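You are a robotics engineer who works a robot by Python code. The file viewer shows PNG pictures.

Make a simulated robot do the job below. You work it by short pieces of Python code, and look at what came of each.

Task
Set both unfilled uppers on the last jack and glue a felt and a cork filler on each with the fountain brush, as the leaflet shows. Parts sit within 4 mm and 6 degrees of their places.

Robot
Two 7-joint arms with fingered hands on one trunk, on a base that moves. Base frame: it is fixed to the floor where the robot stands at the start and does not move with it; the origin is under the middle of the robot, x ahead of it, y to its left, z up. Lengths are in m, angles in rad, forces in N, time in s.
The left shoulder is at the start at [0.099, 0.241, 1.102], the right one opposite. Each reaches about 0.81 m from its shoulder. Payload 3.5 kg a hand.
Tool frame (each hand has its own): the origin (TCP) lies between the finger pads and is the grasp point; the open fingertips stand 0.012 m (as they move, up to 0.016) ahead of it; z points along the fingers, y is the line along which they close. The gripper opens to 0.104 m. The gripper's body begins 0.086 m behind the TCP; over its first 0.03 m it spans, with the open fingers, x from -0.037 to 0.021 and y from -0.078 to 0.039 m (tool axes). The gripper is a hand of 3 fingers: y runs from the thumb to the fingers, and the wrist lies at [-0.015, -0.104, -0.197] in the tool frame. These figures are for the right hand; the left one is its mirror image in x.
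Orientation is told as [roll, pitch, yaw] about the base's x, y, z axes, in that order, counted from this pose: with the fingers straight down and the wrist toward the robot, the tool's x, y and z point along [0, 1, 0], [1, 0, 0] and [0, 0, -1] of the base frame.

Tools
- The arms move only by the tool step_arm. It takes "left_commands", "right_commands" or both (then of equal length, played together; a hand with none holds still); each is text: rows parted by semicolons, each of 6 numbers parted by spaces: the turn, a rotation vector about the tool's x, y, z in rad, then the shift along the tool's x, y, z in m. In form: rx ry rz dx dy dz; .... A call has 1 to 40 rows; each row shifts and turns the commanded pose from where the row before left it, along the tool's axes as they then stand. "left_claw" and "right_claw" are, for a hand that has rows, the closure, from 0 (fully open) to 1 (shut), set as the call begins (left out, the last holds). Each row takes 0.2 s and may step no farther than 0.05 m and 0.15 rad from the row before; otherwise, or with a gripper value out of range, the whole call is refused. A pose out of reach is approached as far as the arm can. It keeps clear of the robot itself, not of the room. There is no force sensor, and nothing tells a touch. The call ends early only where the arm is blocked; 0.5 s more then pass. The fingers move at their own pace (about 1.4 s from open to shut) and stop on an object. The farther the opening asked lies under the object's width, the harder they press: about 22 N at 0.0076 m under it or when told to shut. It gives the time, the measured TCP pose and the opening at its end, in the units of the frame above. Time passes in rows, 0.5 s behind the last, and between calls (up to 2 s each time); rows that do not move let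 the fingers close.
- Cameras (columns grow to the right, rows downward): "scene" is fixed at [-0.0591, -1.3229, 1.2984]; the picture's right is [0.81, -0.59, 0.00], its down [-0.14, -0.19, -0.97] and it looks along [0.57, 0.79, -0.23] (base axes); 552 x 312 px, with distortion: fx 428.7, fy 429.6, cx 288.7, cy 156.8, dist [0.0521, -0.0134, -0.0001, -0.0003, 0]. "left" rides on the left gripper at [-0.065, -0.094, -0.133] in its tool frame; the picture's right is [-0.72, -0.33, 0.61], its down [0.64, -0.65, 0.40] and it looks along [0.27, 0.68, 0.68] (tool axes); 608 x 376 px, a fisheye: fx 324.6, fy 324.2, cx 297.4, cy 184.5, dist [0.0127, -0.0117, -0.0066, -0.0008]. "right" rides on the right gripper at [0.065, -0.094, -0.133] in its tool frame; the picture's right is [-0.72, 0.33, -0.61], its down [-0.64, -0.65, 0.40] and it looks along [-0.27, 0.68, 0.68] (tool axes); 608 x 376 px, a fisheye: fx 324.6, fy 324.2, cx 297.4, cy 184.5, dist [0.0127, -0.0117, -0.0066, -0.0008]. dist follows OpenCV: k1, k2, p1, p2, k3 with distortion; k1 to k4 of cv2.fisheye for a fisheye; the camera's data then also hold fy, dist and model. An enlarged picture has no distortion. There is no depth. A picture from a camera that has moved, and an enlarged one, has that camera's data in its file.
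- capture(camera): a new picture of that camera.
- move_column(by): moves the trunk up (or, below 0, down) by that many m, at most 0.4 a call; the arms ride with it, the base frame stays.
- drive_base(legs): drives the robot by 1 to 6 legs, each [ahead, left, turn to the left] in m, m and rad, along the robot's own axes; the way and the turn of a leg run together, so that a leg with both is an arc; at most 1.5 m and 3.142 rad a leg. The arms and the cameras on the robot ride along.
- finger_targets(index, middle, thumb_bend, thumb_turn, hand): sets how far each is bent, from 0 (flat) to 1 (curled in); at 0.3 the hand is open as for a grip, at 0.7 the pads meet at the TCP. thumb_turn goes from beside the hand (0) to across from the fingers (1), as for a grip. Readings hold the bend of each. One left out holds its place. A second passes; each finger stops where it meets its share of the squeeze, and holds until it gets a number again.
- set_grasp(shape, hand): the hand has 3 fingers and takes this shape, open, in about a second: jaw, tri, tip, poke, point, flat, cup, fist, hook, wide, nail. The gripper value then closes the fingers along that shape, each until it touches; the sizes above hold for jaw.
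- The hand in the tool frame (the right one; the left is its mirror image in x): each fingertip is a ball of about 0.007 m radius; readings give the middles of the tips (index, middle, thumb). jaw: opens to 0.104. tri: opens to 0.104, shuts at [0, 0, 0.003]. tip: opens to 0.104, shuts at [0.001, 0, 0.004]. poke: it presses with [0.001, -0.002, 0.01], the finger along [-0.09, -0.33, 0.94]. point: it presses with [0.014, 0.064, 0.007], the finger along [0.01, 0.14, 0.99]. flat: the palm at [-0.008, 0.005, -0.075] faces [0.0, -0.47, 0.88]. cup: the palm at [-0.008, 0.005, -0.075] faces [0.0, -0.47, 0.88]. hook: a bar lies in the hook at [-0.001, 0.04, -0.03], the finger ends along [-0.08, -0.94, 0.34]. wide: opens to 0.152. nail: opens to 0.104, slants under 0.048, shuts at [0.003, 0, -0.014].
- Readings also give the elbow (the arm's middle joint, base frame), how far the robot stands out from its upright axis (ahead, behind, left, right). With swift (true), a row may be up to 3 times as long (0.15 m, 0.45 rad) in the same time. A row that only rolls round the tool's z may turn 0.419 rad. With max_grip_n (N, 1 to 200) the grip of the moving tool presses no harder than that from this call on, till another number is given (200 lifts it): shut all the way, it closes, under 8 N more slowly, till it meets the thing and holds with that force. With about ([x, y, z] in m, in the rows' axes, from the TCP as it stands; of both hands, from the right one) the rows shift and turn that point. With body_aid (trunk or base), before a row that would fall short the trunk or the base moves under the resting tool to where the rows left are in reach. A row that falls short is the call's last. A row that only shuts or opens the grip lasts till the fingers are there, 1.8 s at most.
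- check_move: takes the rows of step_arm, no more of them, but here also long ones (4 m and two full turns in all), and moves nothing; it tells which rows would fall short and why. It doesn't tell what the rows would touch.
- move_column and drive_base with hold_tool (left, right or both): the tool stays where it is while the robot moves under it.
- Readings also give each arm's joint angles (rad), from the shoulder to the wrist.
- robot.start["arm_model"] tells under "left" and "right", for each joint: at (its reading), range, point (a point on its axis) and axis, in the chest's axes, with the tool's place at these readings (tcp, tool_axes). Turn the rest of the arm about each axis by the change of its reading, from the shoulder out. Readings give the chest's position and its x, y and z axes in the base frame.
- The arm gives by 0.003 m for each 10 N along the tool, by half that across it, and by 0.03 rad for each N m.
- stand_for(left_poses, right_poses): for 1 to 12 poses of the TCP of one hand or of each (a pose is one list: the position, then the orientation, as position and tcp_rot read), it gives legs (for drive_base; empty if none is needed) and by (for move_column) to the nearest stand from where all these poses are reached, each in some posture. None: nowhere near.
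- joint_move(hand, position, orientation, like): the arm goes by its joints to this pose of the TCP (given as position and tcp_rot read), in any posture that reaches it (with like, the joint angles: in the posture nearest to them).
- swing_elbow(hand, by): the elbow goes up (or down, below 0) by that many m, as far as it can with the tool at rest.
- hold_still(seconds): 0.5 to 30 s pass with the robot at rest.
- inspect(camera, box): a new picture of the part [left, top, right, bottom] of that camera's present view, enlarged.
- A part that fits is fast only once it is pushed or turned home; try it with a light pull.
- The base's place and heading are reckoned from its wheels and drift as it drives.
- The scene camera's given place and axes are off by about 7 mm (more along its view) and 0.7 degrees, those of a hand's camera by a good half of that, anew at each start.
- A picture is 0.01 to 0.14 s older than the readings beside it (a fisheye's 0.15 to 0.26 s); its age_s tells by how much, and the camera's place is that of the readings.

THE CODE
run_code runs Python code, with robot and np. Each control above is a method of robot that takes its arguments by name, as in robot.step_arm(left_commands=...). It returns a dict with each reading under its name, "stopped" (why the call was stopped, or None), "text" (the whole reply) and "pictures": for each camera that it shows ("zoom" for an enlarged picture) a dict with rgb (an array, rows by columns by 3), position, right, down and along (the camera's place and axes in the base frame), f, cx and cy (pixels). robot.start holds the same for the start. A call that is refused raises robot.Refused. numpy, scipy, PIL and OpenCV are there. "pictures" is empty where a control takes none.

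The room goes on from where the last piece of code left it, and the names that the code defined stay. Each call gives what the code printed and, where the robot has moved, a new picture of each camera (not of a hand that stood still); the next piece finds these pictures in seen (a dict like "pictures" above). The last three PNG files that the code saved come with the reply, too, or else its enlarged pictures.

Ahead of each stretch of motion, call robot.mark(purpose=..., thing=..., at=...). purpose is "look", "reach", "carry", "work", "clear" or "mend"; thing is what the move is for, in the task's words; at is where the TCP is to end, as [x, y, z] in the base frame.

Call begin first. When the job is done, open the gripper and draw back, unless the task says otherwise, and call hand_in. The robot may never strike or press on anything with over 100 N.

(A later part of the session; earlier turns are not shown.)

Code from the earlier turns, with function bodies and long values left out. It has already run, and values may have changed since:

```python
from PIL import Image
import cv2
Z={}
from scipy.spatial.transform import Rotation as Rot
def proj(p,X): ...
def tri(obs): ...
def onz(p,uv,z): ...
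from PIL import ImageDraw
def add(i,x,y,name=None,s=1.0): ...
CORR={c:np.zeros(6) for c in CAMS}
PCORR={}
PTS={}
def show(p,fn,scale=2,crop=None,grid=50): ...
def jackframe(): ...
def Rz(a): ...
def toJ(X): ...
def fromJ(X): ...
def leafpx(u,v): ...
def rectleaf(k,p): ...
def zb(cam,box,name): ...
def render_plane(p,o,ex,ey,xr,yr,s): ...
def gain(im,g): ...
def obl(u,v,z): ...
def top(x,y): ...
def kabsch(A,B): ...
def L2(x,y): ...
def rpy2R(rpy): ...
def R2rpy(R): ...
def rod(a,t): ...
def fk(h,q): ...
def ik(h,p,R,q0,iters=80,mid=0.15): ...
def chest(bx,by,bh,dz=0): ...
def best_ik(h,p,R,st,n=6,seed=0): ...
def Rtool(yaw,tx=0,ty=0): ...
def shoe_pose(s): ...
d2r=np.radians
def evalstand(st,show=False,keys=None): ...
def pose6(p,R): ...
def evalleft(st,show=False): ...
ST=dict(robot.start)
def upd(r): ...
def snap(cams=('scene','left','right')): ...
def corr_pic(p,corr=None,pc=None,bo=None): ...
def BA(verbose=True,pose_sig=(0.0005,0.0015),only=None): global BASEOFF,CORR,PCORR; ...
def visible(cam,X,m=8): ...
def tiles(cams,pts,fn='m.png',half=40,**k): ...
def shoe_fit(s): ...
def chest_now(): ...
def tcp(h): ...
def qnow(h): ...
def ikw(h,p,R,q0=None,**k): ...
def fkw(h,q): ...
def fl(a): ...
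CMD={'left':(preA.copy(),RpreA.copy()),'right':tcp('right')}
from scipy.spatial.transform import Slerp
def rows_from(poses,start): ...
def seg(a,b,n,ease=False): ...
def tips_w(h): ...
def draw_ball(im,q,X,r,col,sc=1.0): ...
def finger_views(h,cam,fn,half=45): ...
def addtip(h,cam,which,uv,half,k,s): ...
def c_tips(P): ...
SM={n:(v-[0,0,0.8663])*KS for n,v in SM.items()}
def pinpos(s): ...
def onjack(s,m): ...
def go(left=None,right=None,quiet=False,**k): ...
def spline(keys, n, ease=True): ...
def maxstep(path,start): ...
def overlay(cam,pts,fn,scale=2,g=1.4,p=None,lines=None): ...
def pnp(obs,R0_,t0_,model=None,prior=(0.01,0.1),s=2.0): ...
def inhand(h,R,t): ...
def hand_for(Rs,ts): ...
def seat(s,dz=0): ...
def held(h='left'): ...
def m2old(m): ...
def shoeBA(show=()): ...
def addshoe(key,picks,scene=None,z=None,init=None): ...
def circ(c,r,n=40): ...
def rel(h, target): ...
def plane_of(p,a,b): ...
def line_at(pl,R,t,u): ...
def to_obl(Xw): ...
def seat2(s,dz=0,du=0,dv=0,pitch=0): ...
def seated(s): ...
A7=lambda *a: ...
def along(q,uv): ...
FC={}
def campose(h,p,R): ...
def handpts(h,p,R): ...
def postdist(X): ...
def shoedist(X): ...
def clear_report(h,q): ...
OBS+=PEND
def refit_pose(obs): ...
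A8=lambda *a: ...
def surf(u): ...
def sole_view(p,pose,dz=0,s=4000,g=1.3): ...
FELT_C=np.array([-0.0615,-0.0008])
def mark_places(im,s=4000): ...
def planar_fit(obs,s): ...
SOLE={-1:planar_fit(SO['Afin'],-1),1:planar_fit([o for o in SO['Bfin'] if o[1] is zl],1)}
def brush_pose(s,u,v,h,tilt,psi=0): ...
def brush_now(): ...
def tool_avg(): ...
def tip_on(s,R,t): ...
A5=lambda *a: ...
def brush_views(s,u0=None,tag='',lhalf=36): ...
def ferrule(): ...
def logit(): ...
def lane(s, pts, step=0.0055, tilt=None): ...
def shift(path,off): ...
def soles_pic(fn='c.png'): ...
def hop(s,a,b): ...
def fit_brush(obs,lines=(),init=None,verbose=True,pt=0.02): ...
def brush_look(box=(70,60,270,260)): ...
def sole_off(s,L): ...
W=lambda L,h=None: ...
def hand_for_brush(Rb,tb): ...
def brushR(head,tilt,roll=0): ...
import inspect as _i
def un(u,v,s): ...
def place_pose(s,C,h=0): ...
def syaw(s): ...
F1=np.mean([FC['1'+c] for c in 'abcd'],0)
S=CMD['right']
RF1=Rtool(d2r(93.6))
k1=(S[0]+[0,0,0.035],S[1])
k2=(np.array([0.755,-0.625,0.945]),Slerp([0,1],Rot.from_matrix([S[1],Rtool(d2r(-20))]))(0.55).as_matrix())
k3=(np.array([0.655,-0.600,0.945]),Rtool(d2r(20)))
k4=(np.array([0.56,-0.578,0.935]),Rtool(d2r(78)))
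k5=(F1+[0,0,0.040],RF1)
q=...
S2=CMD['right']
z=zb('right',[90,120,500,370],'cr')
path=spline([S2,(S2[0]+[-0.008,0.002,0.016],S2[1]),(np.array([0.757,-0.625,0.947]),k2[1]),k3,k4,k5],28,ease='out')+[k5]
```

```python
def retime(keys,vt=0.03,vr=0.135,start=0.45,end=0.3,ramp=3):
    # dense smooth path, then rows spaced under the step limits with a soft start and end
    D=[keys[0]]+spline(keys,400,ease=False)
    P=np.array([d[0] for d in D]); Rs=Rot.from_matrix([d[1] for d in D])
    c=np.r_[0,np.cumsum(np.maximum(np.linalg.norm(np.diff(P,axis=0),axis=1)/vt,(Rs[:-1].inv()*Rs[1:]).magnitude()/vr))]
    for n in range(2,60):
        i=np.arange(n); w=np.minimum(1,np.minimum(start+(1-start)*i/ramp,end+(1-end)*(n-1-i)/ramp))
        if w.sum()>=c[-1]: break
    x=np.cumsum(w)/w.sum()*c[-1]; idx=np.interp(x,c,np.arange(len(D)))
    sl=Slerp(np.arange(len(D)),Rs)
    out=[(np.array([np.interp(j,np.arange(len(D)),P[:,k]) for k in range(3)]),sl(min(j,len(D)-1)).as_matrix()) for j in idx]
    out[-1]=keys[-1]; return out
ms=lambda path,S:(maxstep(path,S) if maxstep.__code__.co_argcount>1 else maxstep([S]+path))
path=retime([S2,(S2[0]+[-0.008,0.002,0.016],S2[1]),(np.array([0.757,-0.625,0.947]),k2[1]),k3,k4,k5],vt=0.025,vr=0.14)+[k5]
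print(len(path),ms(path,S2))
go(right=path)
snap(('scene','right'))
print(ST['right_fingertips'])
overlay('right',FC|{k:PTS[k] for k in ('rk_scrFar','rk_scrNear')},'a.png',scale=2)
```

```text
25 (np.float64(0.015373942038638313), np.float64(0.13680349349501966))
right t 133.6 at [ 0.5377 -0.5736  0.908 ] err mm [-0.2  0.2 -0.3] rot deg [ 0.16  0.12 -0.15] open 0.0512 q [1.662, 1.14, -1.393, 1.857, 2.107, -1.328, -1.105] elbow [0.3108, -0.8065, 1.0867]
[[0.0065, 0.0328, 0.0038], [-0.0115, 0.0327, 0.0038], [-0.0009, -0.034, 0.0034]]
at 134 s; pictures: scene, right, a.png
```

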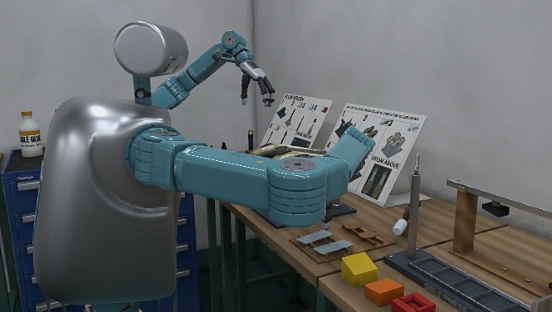

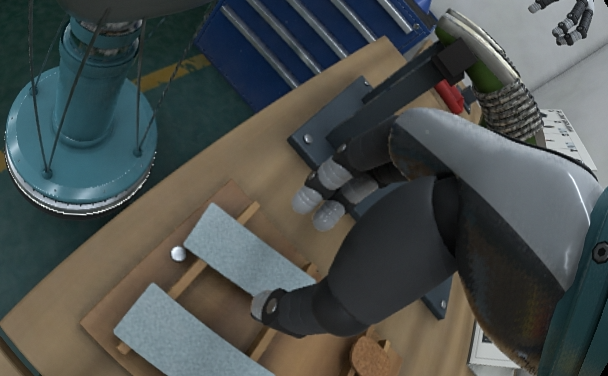

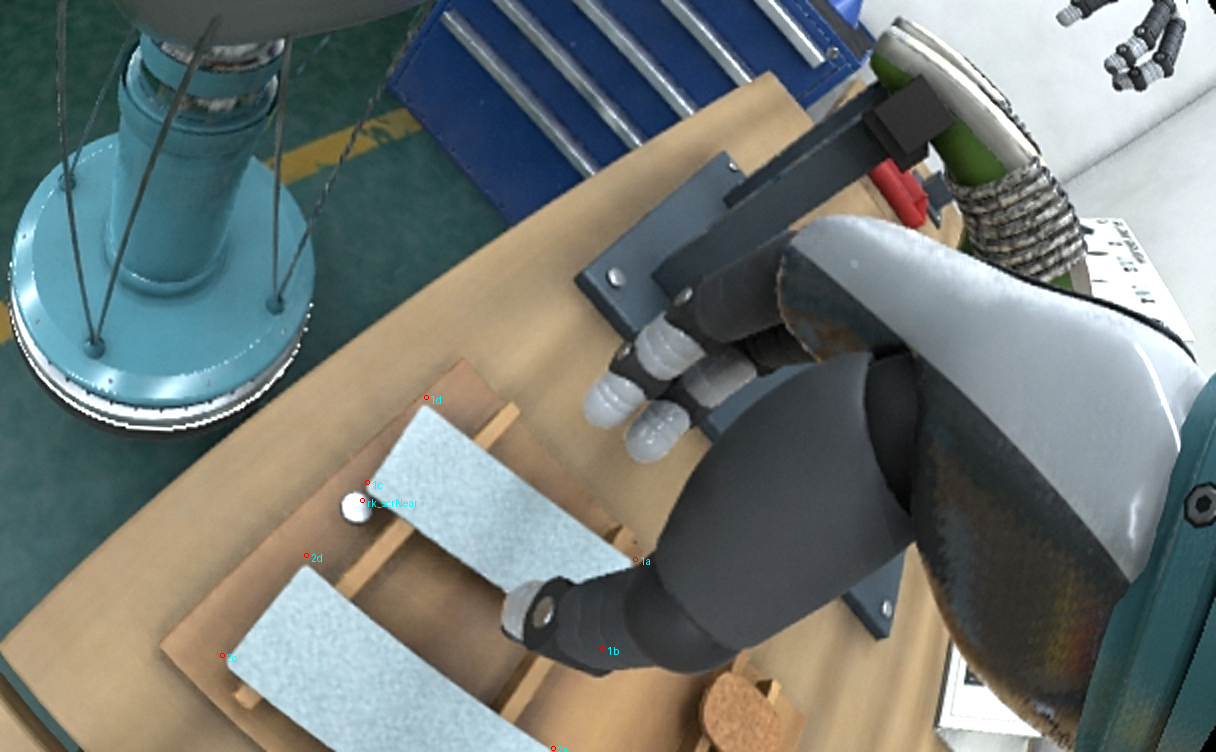

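```python
z=zb('right',[100,190,330,376],'f1_r')
overlay('right',FC|{k:PTS[k] for k in ('rk_scrFar','rk_scrNear','rk_nearL')},'a.png',scale=1.8,p=z,g=1.3)
z=zb('scene',[285,215,395,265],'f1_s')
overlay('scene',FC|{k:PTS[k] for k in ('rk_scrFar','rk_scrNear','rk_nearL')},'b.png',scale=2.2,p=z,g=1.3)
tiles(['right'],{k:PTS[k] for k in ('rk_scrNear','rk_nearL','scr_nearR','scr_nearL','scr_farR')},fn='c.png',half=24)
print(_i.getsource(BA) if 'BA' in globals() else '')
```

```text
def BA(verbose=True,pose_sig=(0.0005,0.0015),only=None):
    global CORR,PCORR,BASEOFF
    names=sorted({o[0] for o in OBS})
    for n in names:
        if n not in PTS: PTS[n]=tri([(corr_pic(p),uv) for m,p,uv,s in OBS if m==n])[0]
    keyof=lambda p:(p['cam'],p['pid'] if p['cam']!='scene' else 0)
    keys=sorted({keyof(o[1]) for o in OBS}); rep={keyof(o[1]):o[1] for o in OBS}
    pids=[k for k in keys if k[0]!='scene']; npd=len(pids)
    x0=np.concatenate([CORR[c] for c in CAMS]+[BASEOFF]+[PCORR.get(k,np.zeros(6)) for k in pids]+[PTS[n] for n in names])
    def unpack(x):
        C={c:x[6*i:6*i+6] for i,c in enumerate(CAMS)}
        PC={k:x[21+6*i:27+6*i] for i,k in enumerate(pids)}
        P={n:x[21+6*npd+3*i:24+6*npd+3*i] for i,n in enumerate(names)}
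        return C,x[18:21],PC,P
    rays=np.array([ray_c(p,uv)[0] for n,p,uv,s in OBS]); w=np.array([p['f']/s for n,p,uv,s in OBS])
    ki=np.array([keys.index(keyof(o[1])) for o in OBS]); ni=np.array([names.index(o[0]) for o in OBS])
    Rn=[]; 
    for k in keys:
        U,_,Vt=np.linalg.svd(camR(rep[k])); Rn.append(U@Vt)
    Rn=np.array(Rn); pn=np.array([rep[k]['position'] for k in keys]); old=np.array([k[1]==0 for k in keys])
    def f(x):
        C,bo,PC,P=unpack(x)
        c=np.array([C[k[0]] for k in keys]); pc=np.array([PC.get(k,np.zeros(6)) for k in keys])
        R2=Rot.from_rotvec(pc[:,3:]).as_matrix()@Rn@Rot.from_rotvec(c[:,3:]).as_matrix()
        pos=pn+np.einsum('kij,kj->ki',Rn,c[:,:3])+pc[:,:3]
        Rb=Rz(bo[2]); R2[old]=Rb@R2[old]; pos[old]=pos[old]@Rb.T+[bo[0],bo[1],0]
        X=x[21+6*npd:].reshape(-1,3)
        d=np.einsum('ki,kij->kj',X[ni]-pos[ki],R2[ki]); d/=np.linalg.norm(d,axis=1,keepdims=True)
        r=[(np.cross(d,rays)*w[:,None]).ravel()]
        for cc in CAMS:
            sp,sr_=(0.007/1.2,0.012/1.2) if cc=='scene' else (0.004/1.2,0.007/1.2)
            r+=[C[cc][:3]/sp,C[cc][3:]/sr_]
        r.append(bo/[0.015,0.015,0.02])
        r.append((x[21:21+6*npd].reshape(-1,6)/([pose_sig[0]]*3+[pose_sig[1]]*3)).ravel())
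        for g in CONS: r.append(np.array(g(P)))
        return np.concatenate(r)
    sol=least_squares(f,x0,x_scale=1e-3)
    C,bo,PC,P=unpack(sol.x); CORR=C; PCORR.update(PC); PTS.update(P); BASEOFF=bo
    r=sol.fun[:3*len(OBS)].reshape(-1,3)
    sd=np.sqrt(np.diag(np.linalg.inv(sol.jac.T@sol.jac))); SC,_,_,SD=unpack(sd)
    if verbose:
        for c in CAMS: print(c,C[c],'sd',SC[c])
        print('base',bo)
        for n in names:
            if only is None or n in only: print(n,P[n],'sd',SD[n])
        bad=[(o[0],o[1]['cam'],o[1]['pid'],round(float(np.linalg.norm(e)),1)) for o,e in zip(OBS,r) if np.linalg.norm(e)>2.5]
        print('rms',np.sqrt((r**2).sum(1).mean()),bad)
at 134 s; pictures: a.png, b.png, c.png
```

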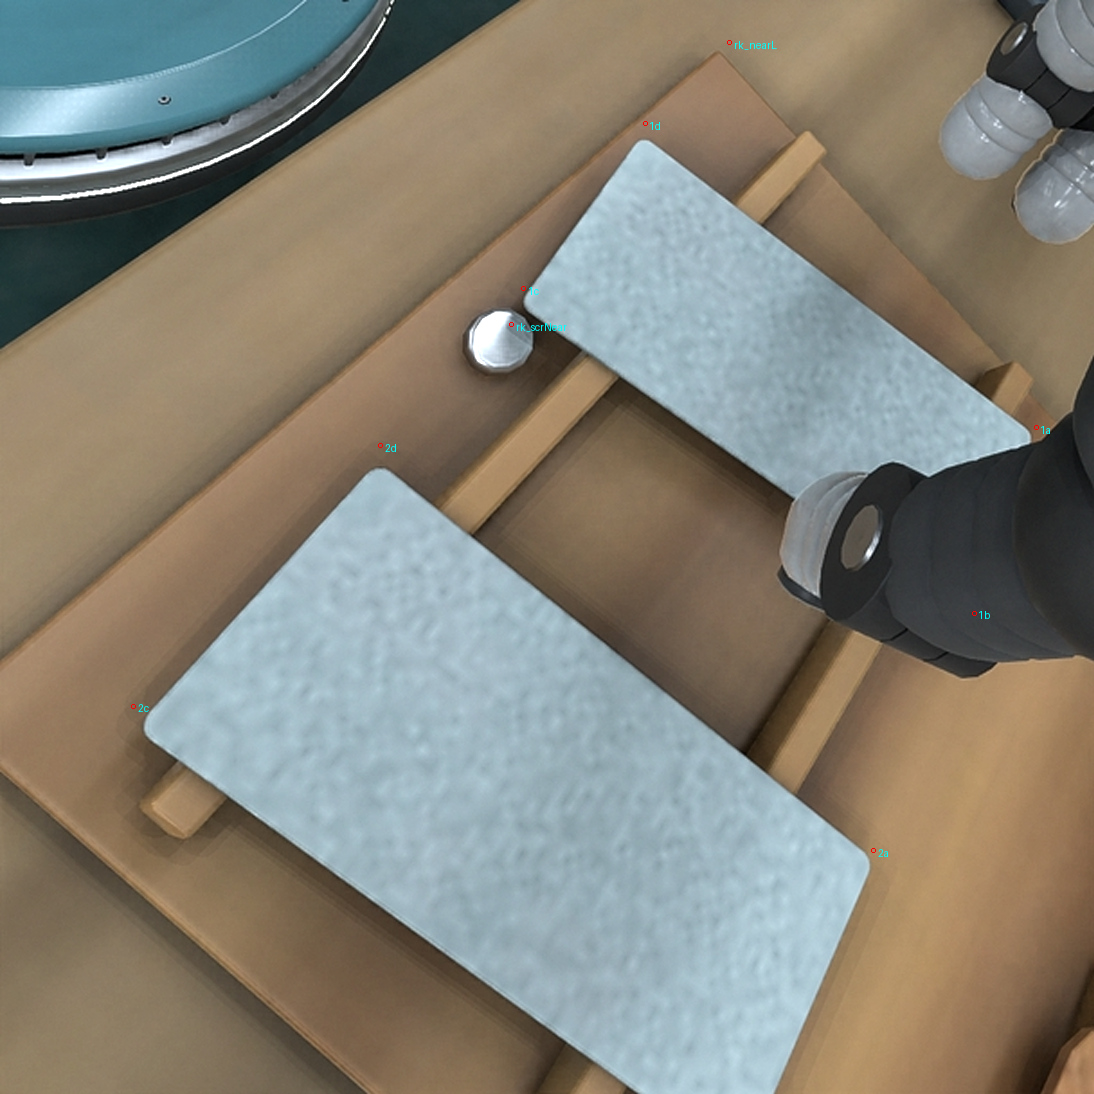

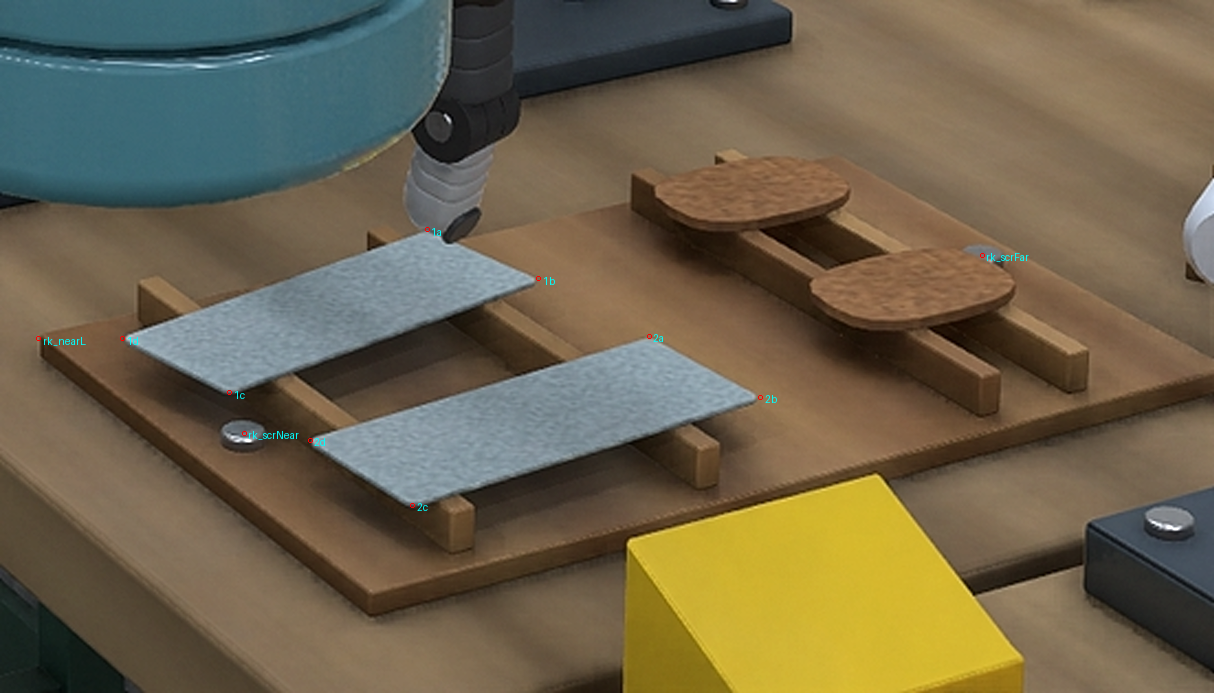

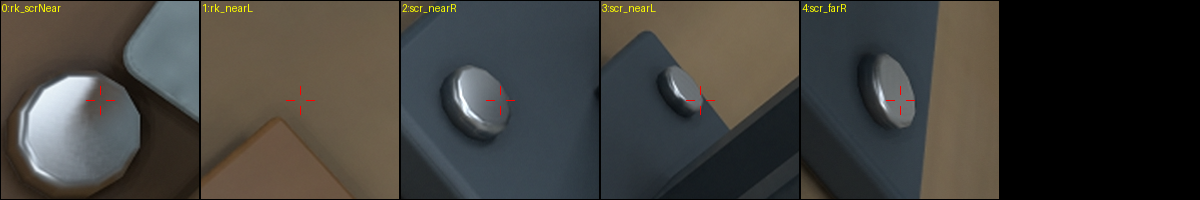

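```python
print(len(OBS),CORR['right'])
nOBS=len(OBS)
add(0,82,130);add(1,278,115);add(2,481,96);add(3,684,87);add(4,893,89)
BA(only=['rk_scrNear','rk_nearL','scr_nearR','scr_nearL','scr_farR'],pose_sig=(0.0007,0.003))
print({k:(v*1000).round(1) for k,v in PCORR.items() if k[0]=='right'})
overlay('right',FC|{k:PTS[k] for k in ('rk_scrFar','rk_scrNear','rk_nearL')},'a.png',scale=1.8,p=Z['f1_r'],g=1.3)
```

```text
148 [-0.0018 -0.0006  0.0038 -0.0027 -0.008   0.0027]
scene [-0.0055  0.0051 -0.0067  0.0013 -0.0104  0.0022] sd [0.0028 0.0013 0.0022 0.0012 0.0024 0.0016]
left [ 0.0004  0.0002 -0.0079  0.0012  0.0034  0.005 ] sd [0.0007 0.0007 0.001  0.0018 0.0016 0.0017]
right [-0.0014 -0.0018  0.0044 -0.0056 -0.0078  0.0038] sd [0.0007 0.0006 0.0008 0.0019 0.0018 0.0018]
base [-0.0028  0.0001 -0.0024]
rk_nearL [ 0.495  -0.5246  0.8542] sd [0.0005 0.0006 0.0008]
rk_scrNear [ 0.4974 -0.596   0.8584] sd [0.0005 0.0005 0.0007]
scr_farR [ 0.7566 -0.4695  0.8622] sd [0.0006 0.0006 0.0007]
scr_nearL [ 0.5492 -0.2539  0.8622] sd [0.0007 0.0006 0.0007]
scr_nearR [ 0.5244 -0.4385  0.8623] sd [0.0005 0.0005 0.0006]
rms 0.6089871175654423 []
{('right', 0): array([ 0.1, -0. , -0.2,  0.9, -0.8,  2.4]), ('right', 1): array([-0.1,  0.1,  0.2, -1.4,  0.5,  4.3]), ('right', 3): array([-0.4, -0.5, -0.1, -1.2,  1.3, -1.7]), ('right', 6): array([-0.1, -0. , -0.1, -0.5,  1.5,  0.3]), ('right', 11): array([-0.1,  0. , -0. , -0.1,  0.9,  0.5]), ('right', 14): array([ 0.1,  0.2,  0.1,  1.5, -1.2,  1.4]), ('right', 15): array([ 0.6, -0.8, -1.4,  8.3,  1.9,  1.4]), ('right', 16): array([ 0.3,  0.3, -0.1,  1.4, -1.1,  0.4]), ('right', 37): array([-0. ,  0.8,  0.2,  0.5,  1.1, -8.3])}
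at 134 s; pictures: a.png
```

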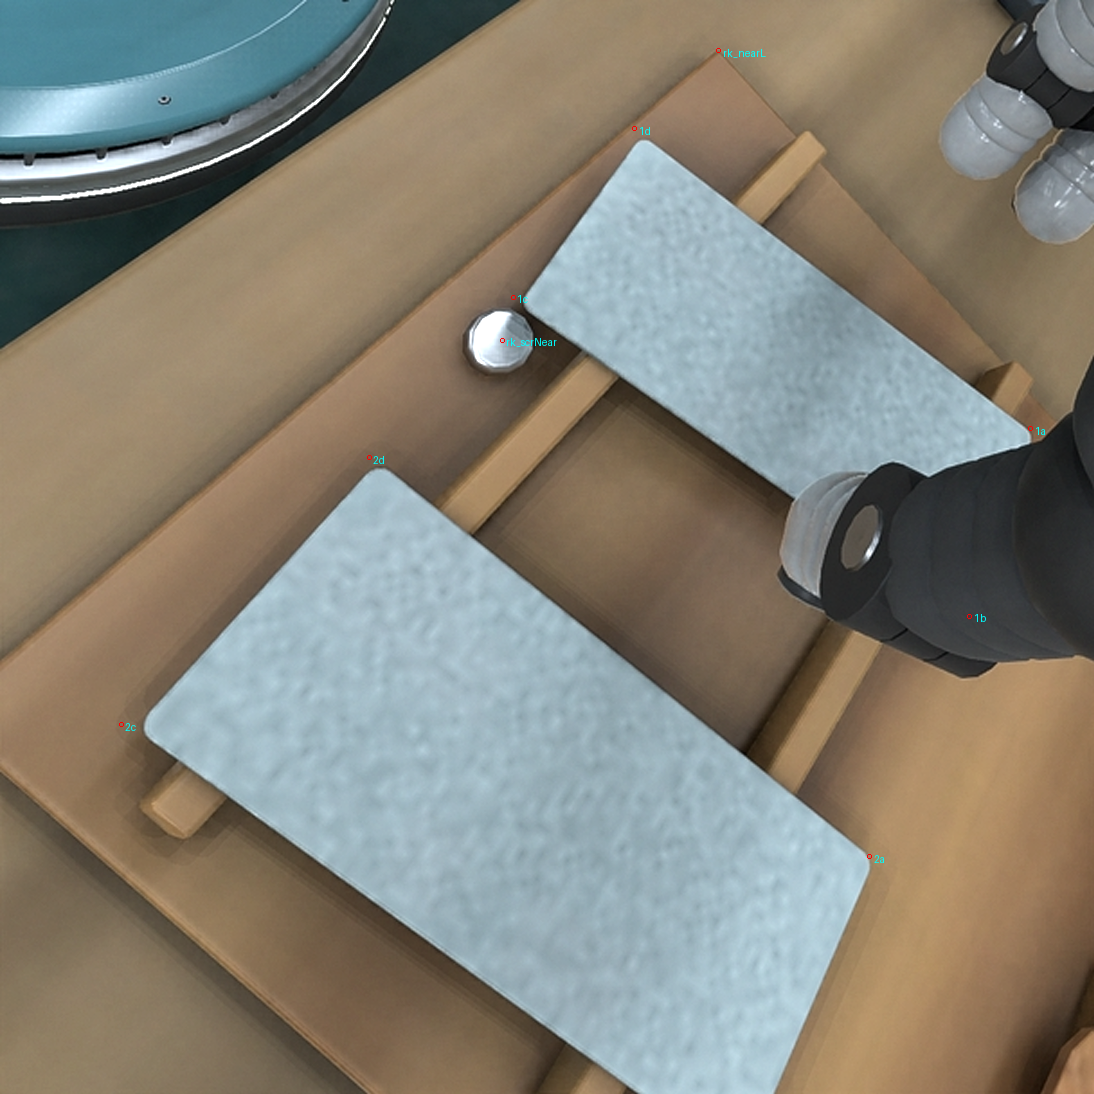

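```python
qr=corr_pic(Z['f1_r']); qs=corr_pic(Z['f1_s'])
pr={'1d':(643,135),'1c':(520,302),'1a':(1036,433),'2d':(380,462),'2c':(139,727),'2a':(873,857)}
ps={'1a':(428,230),'1b':(538,280),'1c':(230,393),'1d':(122,339),'2a':(650,337),'2b':(760,398),'2c':(413,506),'2d':(310,440)}
for k in pr:
    X,res=tri([(qr,un(*pr[k],1.8)),(qs,un(*ps[k],2.2))]); print(k,X,(res*1000).round(1),onz(qr,un(*pr[k],1.8),0.8686))
for f in '12':
    a,c,d=[onz(qr,un(*pr[f+k],1.8),0.8686) for k in 'acd']
    print(f,'L',np.linalg.norm(a-d),'W',np.linalg.norm(c-d),'centre',(a+c)/2,'heading',np.degrees(np.arctan2((a-d)[1],(a-d)[0])),np.degrees(np.arctan2((d-c)[1],(d-c)[0]))-90)
# fingertips in the right camera vs readings
p,R=tcp('right'); tips={n:p+R@np.array(f) for n,f in zip(('i','m','t'),ST['right_fingertips'])}
z=zb('right',[230,160,370,340],'tips')
q0=corr_pic(z,pc=np.zeros(6))
im=Image.fromarray(gain(cv2.resize(z['rgb'],None,fx=1.5,fy=1.5,interpolation=cv2.INTER_CUBIC),1.4)); d=ImageDraw.Draw(im)
for n,X in tips.items():
    u,v=(proj(q0,X)[0]+0.5)*1.5-0.5; r_=0.007/((X-q0['position'])@q0['along'])*q0['f']*1.5; d.ellipse([u-r_,v-r_,u+r_,v+r_],outline=(255,0,0))
im.save('a.png')
```

```text
1d [ 0.493  -0.5583  0.8672] [0.2 0.2] [ 0.493  -0.5594  0.8686]
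1c [ 0.495  -0.5936  0.8673] [0. 0.] [ 0.4949 -0.5942  0.8686]
1a [ 0.5839 -0.5525  0.8679] [0.1 0.1] [ 0.5836 -0.5531  0.8686]
2d [ 0.4941 -0.6216  0.8675] [0.1 0.1] [ 0.4941 -0.622   0.8686]
2c [ 0.4924 -0.6565  0.8671] [0. 0.] [ 0.4923 -0.6567  0.8686]
2a [ 0.5843 -0.6258  0.868 ] [0.2 0.2] [ 0.5837 -0.6258  0.8686]
1 L 0.0907918919370616 W 0.03484431989021739 centre [ 0.5392 -0.5736  0.8686] heading 3.9987949232180973 3.0279914694650643
2 L 0.0896958521748258 W 0.034747659755424 centre [ 0.538  -0.6413  0.8686] heading -2.4806969811748236 -2.860641607081604
at 134 s; pictures: a.png
```

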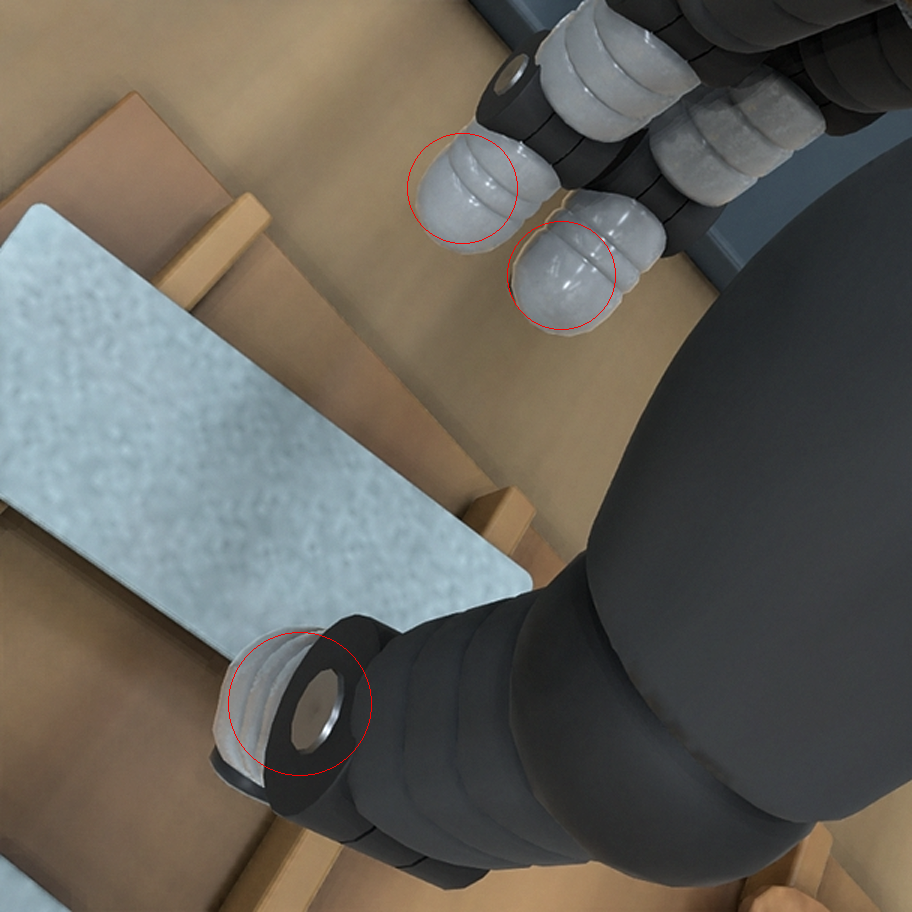

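```python
G1=(np.array([0.5390,-0.5728,0.8718]),Rtool(d2r(93.9)))
robot.mark(purpose='reach',thing='felt filler',at=[round(float(x),4) for x in G1[0]])
go(right=seg(CMD['right'],G1,5,'out'))
print(tips_w('right'))
go(right=[G1],right_claw=1.0,max_grip_n=6)
print(ST['right_fingertips'],tips_w('right'))
snap(('scene','right'))
z=zb('right',[170,160,390,376],'g_r'); show(gain(z['rgb'],1.4),'a.png',1.6)
z=zb('scene',[285,215,355,260],'g_s'); show(gain(z['rgb'],1.4),'b.png',1.8)
```

```text
right t 134.9 at [ 0.5376 -0.5733  0.8707] err mm [-1.4 -0.5 -1.1] rot deg [-0.01  0.17 -0.22] open 0.0512 q [1.585, 1.133, -1.414, 1.852, 2.059, -1.265, -1.152] elbow [0.3068, -0.8021, 1.0707]
[[ 0.529  -0.541   0.8669]
 [ 0.547  -0.5399  0.8669]
 [ 0.5407 -0.6072  0.8673]]
right t 136.2 at [ 0.5377 -0.5734  0.8709] err mm [-1.3 -0.6 -0.9] rot deg [-0.01  0.17 -0.22] open 0.0322 q [1.585, 1.133, -1.414, 1.852, 2.058, -1.265, -1.152] elbow [0.3068, -0.8021, 1.0707]
[[0.0055, 0.0232, 0.0035], [-0.0112, 0.023, 0.0038], [0.0, -0.0237, 0.0034]] [[ 0.5307 -0.5506  0.8674]
 [ 0.5474 -0.5497  0.8671]
 [ 0.5392 -0.5971  0.8675]]
at 136 s; pictures: scene, right, a.png, b.png
```

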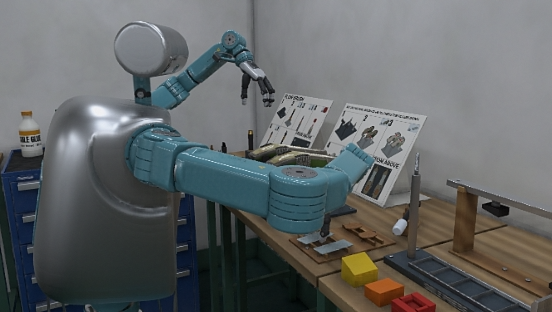

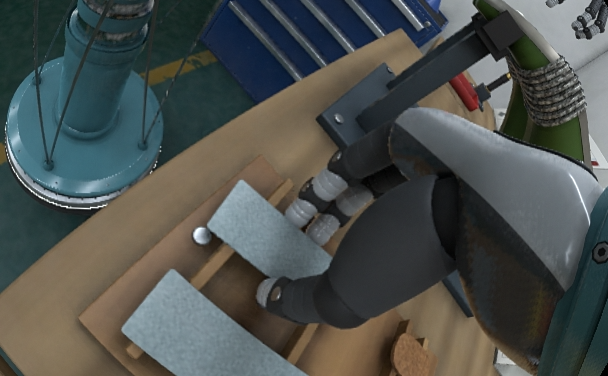

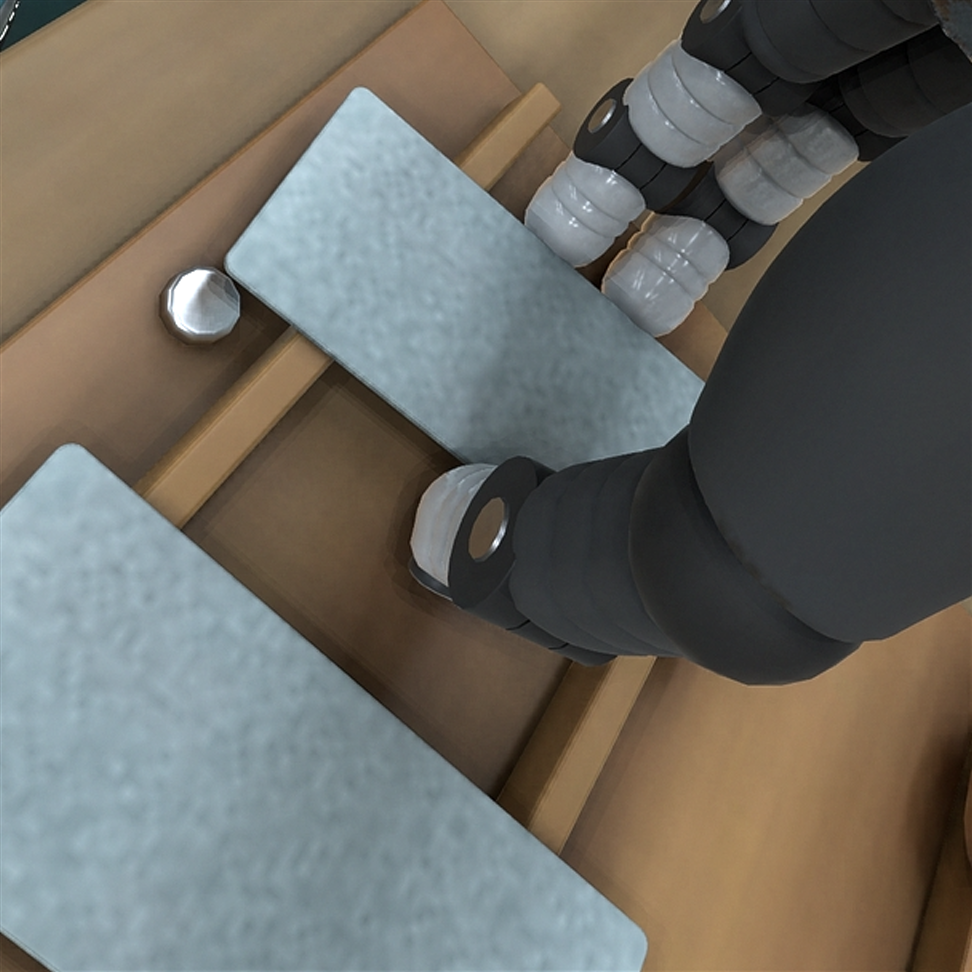

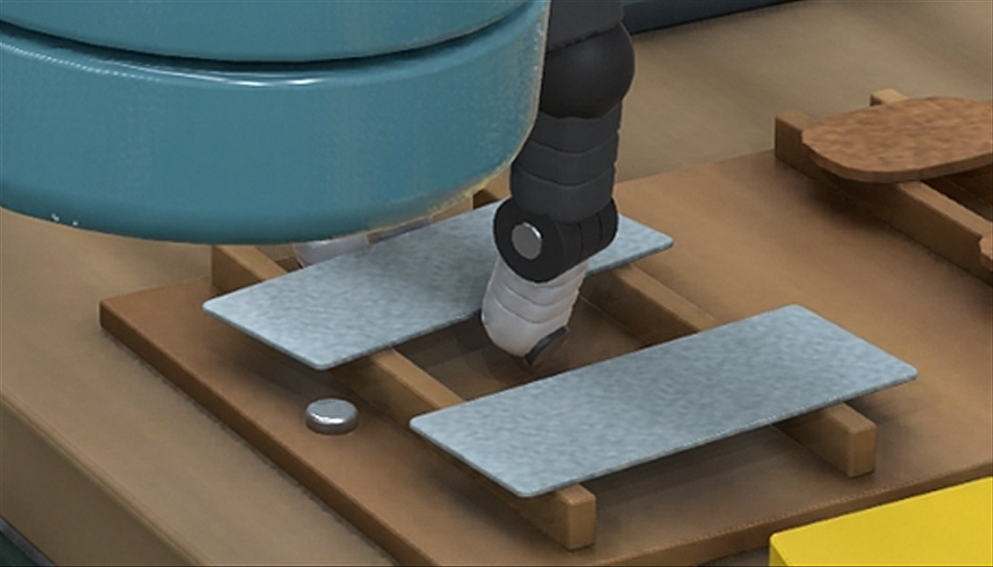

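```python
FL_,FW_=0.0905,0.035
def felt_corners(): return {'a':np.array([FL_/2,FW_/2,0]),'b':np.array([FL_/2,-FW_/2,0]),'c':np.array([-FL_/2,-FW_/2,0]),'d':np.array([-FL_/2,FW_/2,0])}
FM=felt_corners()
q=corr_pic(Z['g_r'],pc=np.zeros(6)); p,R=tcp('right')
P_={k:onz(q,un(*v,1.6),0.8678) for k,v in dict(d=(360,83),c=(222,266),e1=(704,380),e2=(462,460)).items()}
for k,v in P_.items(): print(k,(R.T@(v-p)*1000).round(1))
ex=(P_['e1']-P_['d'])/np.linalg.norm(P_['e1']-P_['d'])+(P_['e2']-P_['c'])/np.linalg.norm(P_['e2']-P_['c']); ex/=np.linalg.norm(ex)
Rf=np.c_[ex,np.cross([0,0,1],ex),[0,0,1]]; tf=(P_['d']+P_['c'])/2+ex*FL_/2
PH_R,PH_t=inhand('right',Rf,tf); print(PH_R.round(3),(PH_t*1000).round(1))
def hand_for_part(Rp,tp):
    Rt=Rp@PH_R.T; return tp-Rt@PH_t,Rt
def part_now():
    p,R=tcp('right'); return R@PH_R,p+R@PH_t
def place_frame(s,C,h,half):
    sl=np.arctan2(surf(C[0]-half)-surf(C[0]+half),2*half)
    return SOLE[s][0]@rod([0,1,0],sl),place_pose(s,C,h)
PRE=hand_for_part(*place_frame(1,FELT_C,0.024,0.044)); print(PRE[0],np.degrees(R2rpy(PRE[1])))
S=CMD['right']; sl=Slerp([0,1],Rot.from_matrix([S[1],PRE[1]])); M=lambda x:sl(x).as_matrix()
keys=[S,(S[0]+[0,0,0.03],S[1]),(np.array([0.555,-0.568,0.99]),M(0.15)),(np.array([0.595,-0.52,1.068]),M(0.4)),(np.array([0.655,-0.40,1.085]),M(0.8)),(PRE[0]+[-0.003,-0.012,0.013],PRE[1]),PRE]
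path=retime(keys,vt=0.03,start=0.25,end=0.25)+[PRE]
print(len(path),ms(path,S)); print(robot.check_move(right_commands=rows_from(path,S))['text'])
q=qnow('right')
for p,R in path[::2]:
    q,err,mg,P=ikw('right',p,R,q); Xf=np.array([p+R@(PH_t+PH_R@v) for v in FM.values()]); print(np.round(q,2),round(mg,2),clear_report('right',q),'felt',shoedist(Xf).min().round(3))
print(tcp('left')[0],tips_w('left'))
```

```text
d [43.6 16.3  3.2]
c [ 44.7 -18.9   3.2]
e1 [-26.5  14.6   3. ]
e2 [  5.2 -20.5   3.1]
[[-0.999 -0.032  0.003]
 [-0.032  0.999  0.   ]
 [-0.003 -0.    -1.   ]] [-1.1 -2.8  3.1]
[ 0.6883 -0.3059  1.0501] [13.3277 -0.4162 83.9048]
20 (np.float64(0.029251675474391718), np.float64(0.02820385659766396))
every row is in reach
right fingertips at the last pose, as now bent (base frame): [[0.684, -0.283, 1.047], [0.7, -0.284, 1.043], [0.685, -0.33, 1.046]]
[ 1.42  1.11 -1.17  1.85  2.   -1.36 -1.1 ] 0.64 tcp [ 0.539 -0.573  0.879] elbow [ 0.31 -0.8   1.05] post 0.064 shoes 0.052 felt 0.113
[ 1.47  1.1  -1.11  1.85  2.03 -1.44 -1.04] 0.57 tcp [ 0.54  -0.573  0.916] elbow [ 0.32 -0.8   1.06] post 0.064 shoes 0.052 felt 0.103
[ 1.64  1.04 -1.14  1.77  2.11 -1.54 -0.96] 0.47 tcp [ 0.55  -0.57   0.973] elbow [ 0.34 -0.79  1.09] post 0.077 shoes 0.047 felt 0.098
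[ 1.8   0.93 -1.18  1.63  2.17 -1.62 -0.87] 0.38 tcp [ 0.568 -0.556  1.027] elbow [ 0.37 -0.78  1.11] post 0.101 shoes 0.036 felt 0.084
[ 1.9   0.76 -1.19  1.46  2.18 -1.67 -0.78] 0.34 tcp [ 0.593 -0.523  1.067] elbow [ 0.4  -0.74  1.14] post 0.120 shoes 0.016 felt 0.052
[ 1.92  0.57 -1.18  1.3   2.14 -1.68 -0.71] 0.33 tcp [ 0.621 -0.473  1.079] elbow [ 0.44 -0.7   1.15] post 0.130 shoes 0.026 felt 0.03
[ 1.93  0.38 -1.17  1.12  2.09 -1.68 -0.66] 0.33 tcp [ 0.646 -0.421  1.084] elbow [ 0.47 -0.65  1.15] post 0.149 shoes 0.035 felt 0.034
[ 1.94  0.18 -1.15  0.9   2.02 -1.68 -0.66] 0.33 tcp [ 0.668 -0.367  1.081] elbow [ 0.49 -0.59  1.16] post 0.183 shoes 0.028 felt 0.029
[ 1.93  0.   -1.12  0.68  1.95 -1.67 -0.7 ] 0.34 tcp [ 0.684 -0.321  1.065] elbow [ 0.49 -0.54  1.15] post 0.219 shoes 0.012 felt 0.012
[ 1.91 -0.05 -1.12  0.64  1.92 -1.64 -0.72] 0.36 tcp [ 0.688 -0.306  1.05 ] elbow [ 0.5  -0.53  1.15] post 0.229 shoes 0.010 felt 0.0
[ 0.6746 -0.0855  1.1395] [[ 0.6832 -0.1352  1.1356]
 [ 0.7008 -0.1291  1.1359]
 [ 0.6595 -0.0377  1.1368]]
at 136 s; pictures: scene
```

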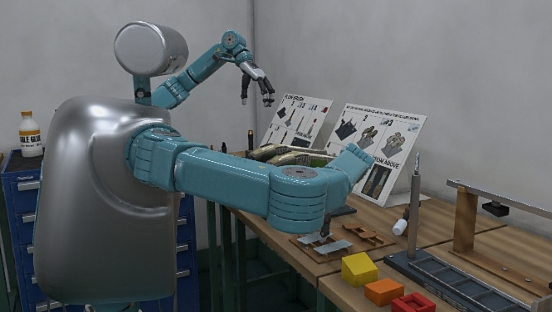

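```python
PH_t=np.array([-0.0013,-0.001,0.0042]); PH_R=Rz(d2r(1.2))@np.diag([-1.,1,-1]); print(PH_R.round(3))
PRE=hand_for_part(*place_frame(1,FELT_C,0.022,0.044))
sl=Slerp([0,1],Rot.from_matrix([S[1],PRE[1]])); M=lambda x:sl(x).as_matrix()
keys=[S,(S[0]+[0,0,0.03],S[1]),(np.array([0.552,-0.570,0.995]),M(0.15)),(np.array([0.590,-0.527,1.074]),M(0.4)),(np.array([0.655,-0.40,1.085]),M(0.8)),(PRE[0]+[-0.003,-0.012,0.015],PRE[1]),PRE]
path=retime(keys,vt=0.03,start=0.22,end=0.25)+[PRE]
robot.mark(purpose='carry',thing='felt filler',at=[round(float(x),4) for x in hand_for_part(*place_frame(1,FELT_C,0.006,0.044))[0]])
go(right=path)
snap()
print(ST['right_fingertips'])
Rp,tp=part_now(); pts={k:Rp@v+tp for k,v in FM.items()}
Rq,tq=place_frame(1,FELT_C,0.0,0.044); L=[np.array([Rq@FM[k]+tq for k in 'abcda'])]
z=zb('right',[170,130,420,376],'p_r'); overlay('right',pts,'a.png',scale=1.8,p=z,lines=L)
z=zb('left',[275,0,465,150],'p_l'); overlay('left',pts,'b.png',scale=1.8,p=z,lines=L)
```

```text
[[-1.    -0.021  0.   ]
 [-0.021  1.     0.   ]
 [ 0.     0.    -1.   ]]
right t 140.4 at [ 0.6888 -0.3077  1.0488] err mm [ 0.6 -0.  -0.4] rot deg [-0.16 -0.02 -0.16] open 0.0309 q [1.958, -0.002, -1.346, 0.677, 2.128, -1.553, -0.735] elbow [0.4914, -0.5352, 1.1649]
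[[0.0059, 0.022, 0.0037], [-0.0109, 0.0216, 0.0033], [-0.0005, -0.0256, 0.0039]]
at 140 s; pictures: scene, right, a.png, b.png
```

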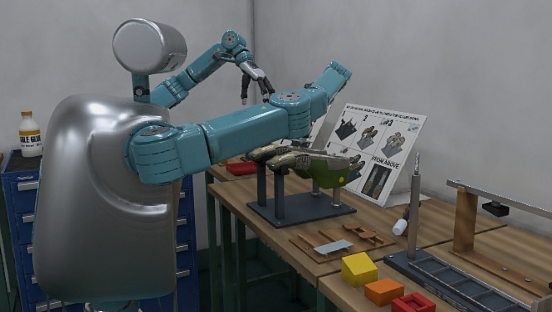

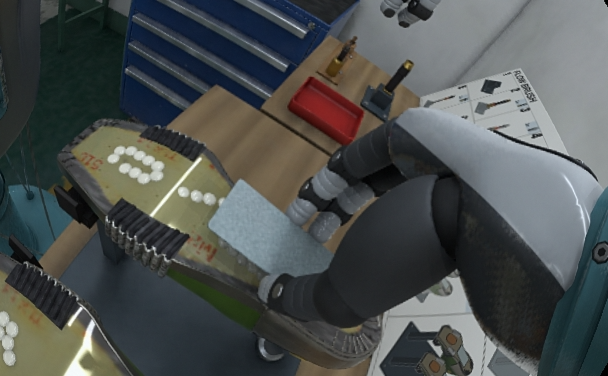

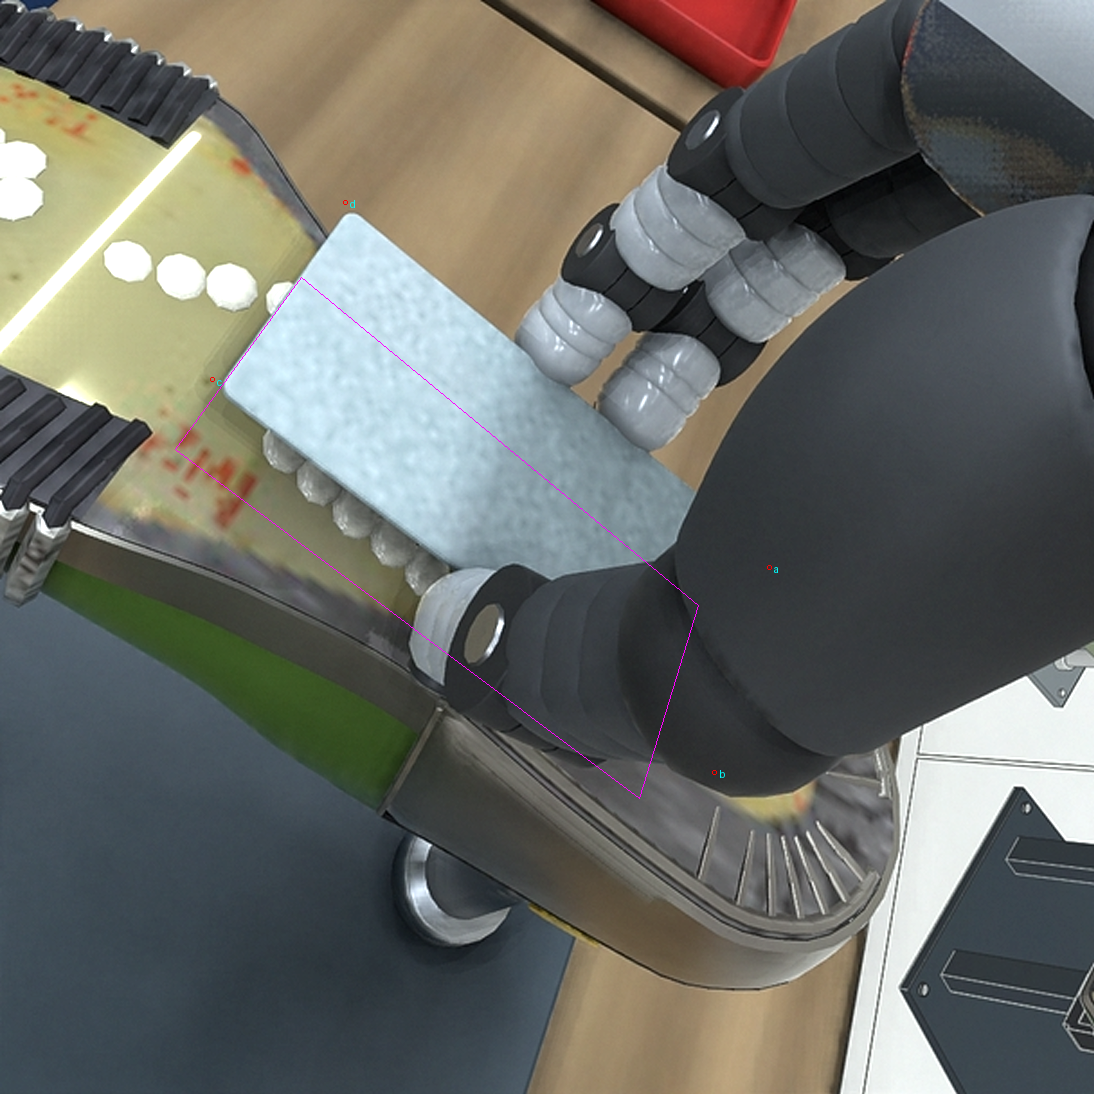

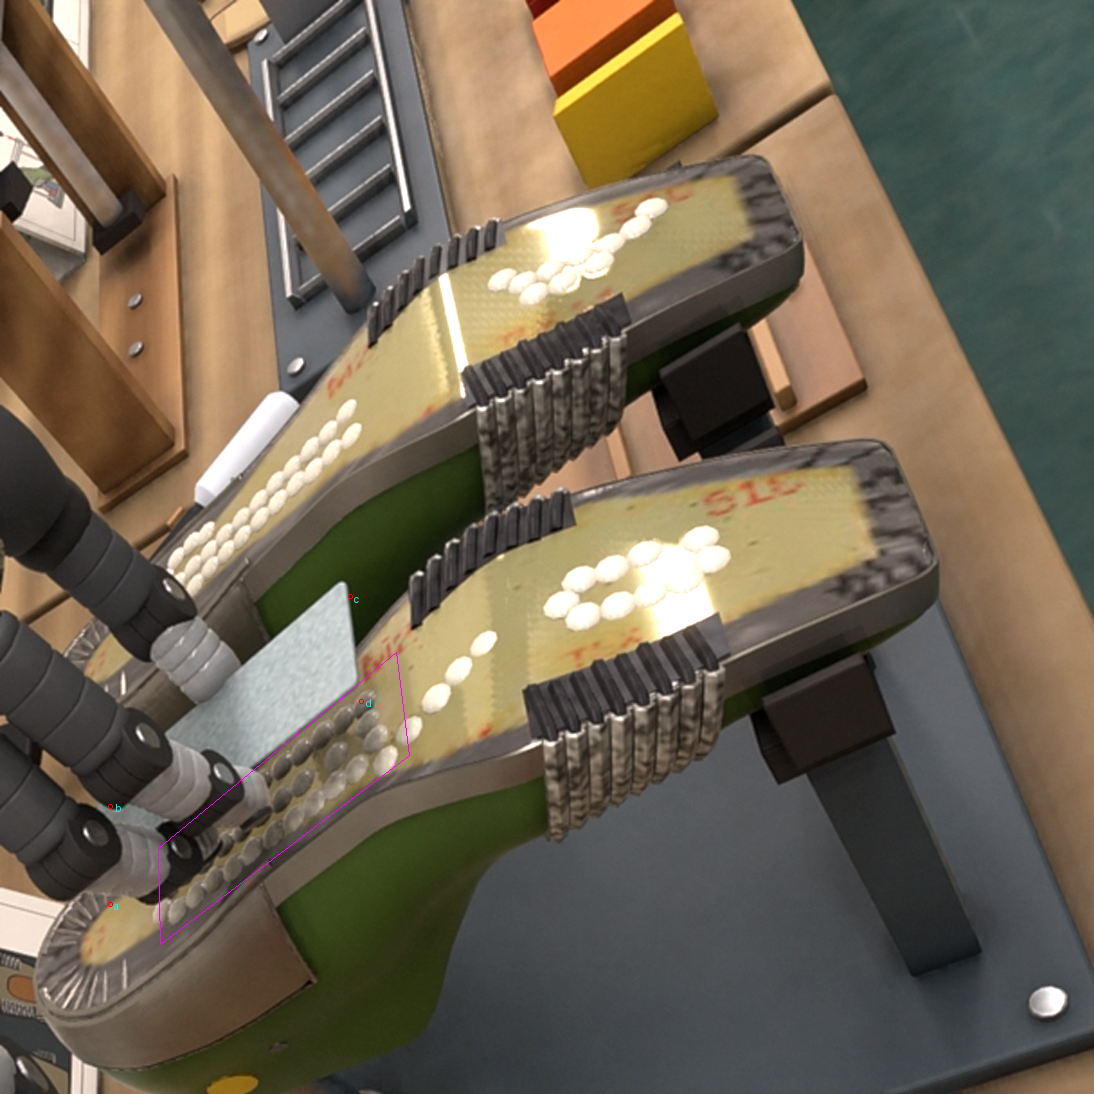

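```python
qr=corr_pic(Z['p_r']); ql=corr_pic(Z['p_l']); R_,t_=SOLE[1]
for n,a,b in [('d',(351,209),(358,679)),('c',(220,385),(346,578)),('A',(128,260),(484,643)),('B',(181,275),(459,671)),('C',(231,286),(436,697))]:
    X,res=tri([(qr,un(*a,1.8)),(ql,un(*b,1.8))]); m=R_.T@(X-t_); print(n,X,(res*1000).round(1),'sole',(m*1000).round(1),'h',round((m[2]-surf(m[0]))*1000,1),'pred',(R_.T@(pts[n]-t_)*1000).round(1) if n in pts else '')
sm={k:R_@v+t_ for k,v in SM.items()}
z=zb('right',[40,90,250,300],'p_r2'); overlay('right',sm,'a.png',scale=1.8,p=z)
z=zb('left',[290,55,400,150],'p_l2'); overlay('left',sm,'b.png',scale=1.8,p=z)
z=zb('scene',[235,105,365,200],'p_s'); overlay('scene',pts,'c.png',scale=2,p=z)
```

```text
d [ 0.6475 -0.2887  1.0578] [1.3 1.3] sole [-104.7   13.4  191.2] h 24.8 pred [-104.9   16.9  188.1]
c [ 0.6428 -0.3222  1.0581] [1.3 1.3] sole [-104.9  -20.4  191.5] h 25.1 pred [-105.   -18.1  188.2]
A [ 0.6228 -0.299   1.0378] [1.4 1.4] sole [-127.8   -0.1  171.2] h 0.9 pred 
B [ 0.6303 -0.2968  1.0367] [1.2 1.2] sole [-120.7    3.   170.2] h 0.7 pred 
C [ 0.6374 -0.2944  1.036 ] [1.1 1.1] sole [-114.     6.4  169.5] h 1.1 pred
at 140 s; pictures: a.png, b.png, c.png
```

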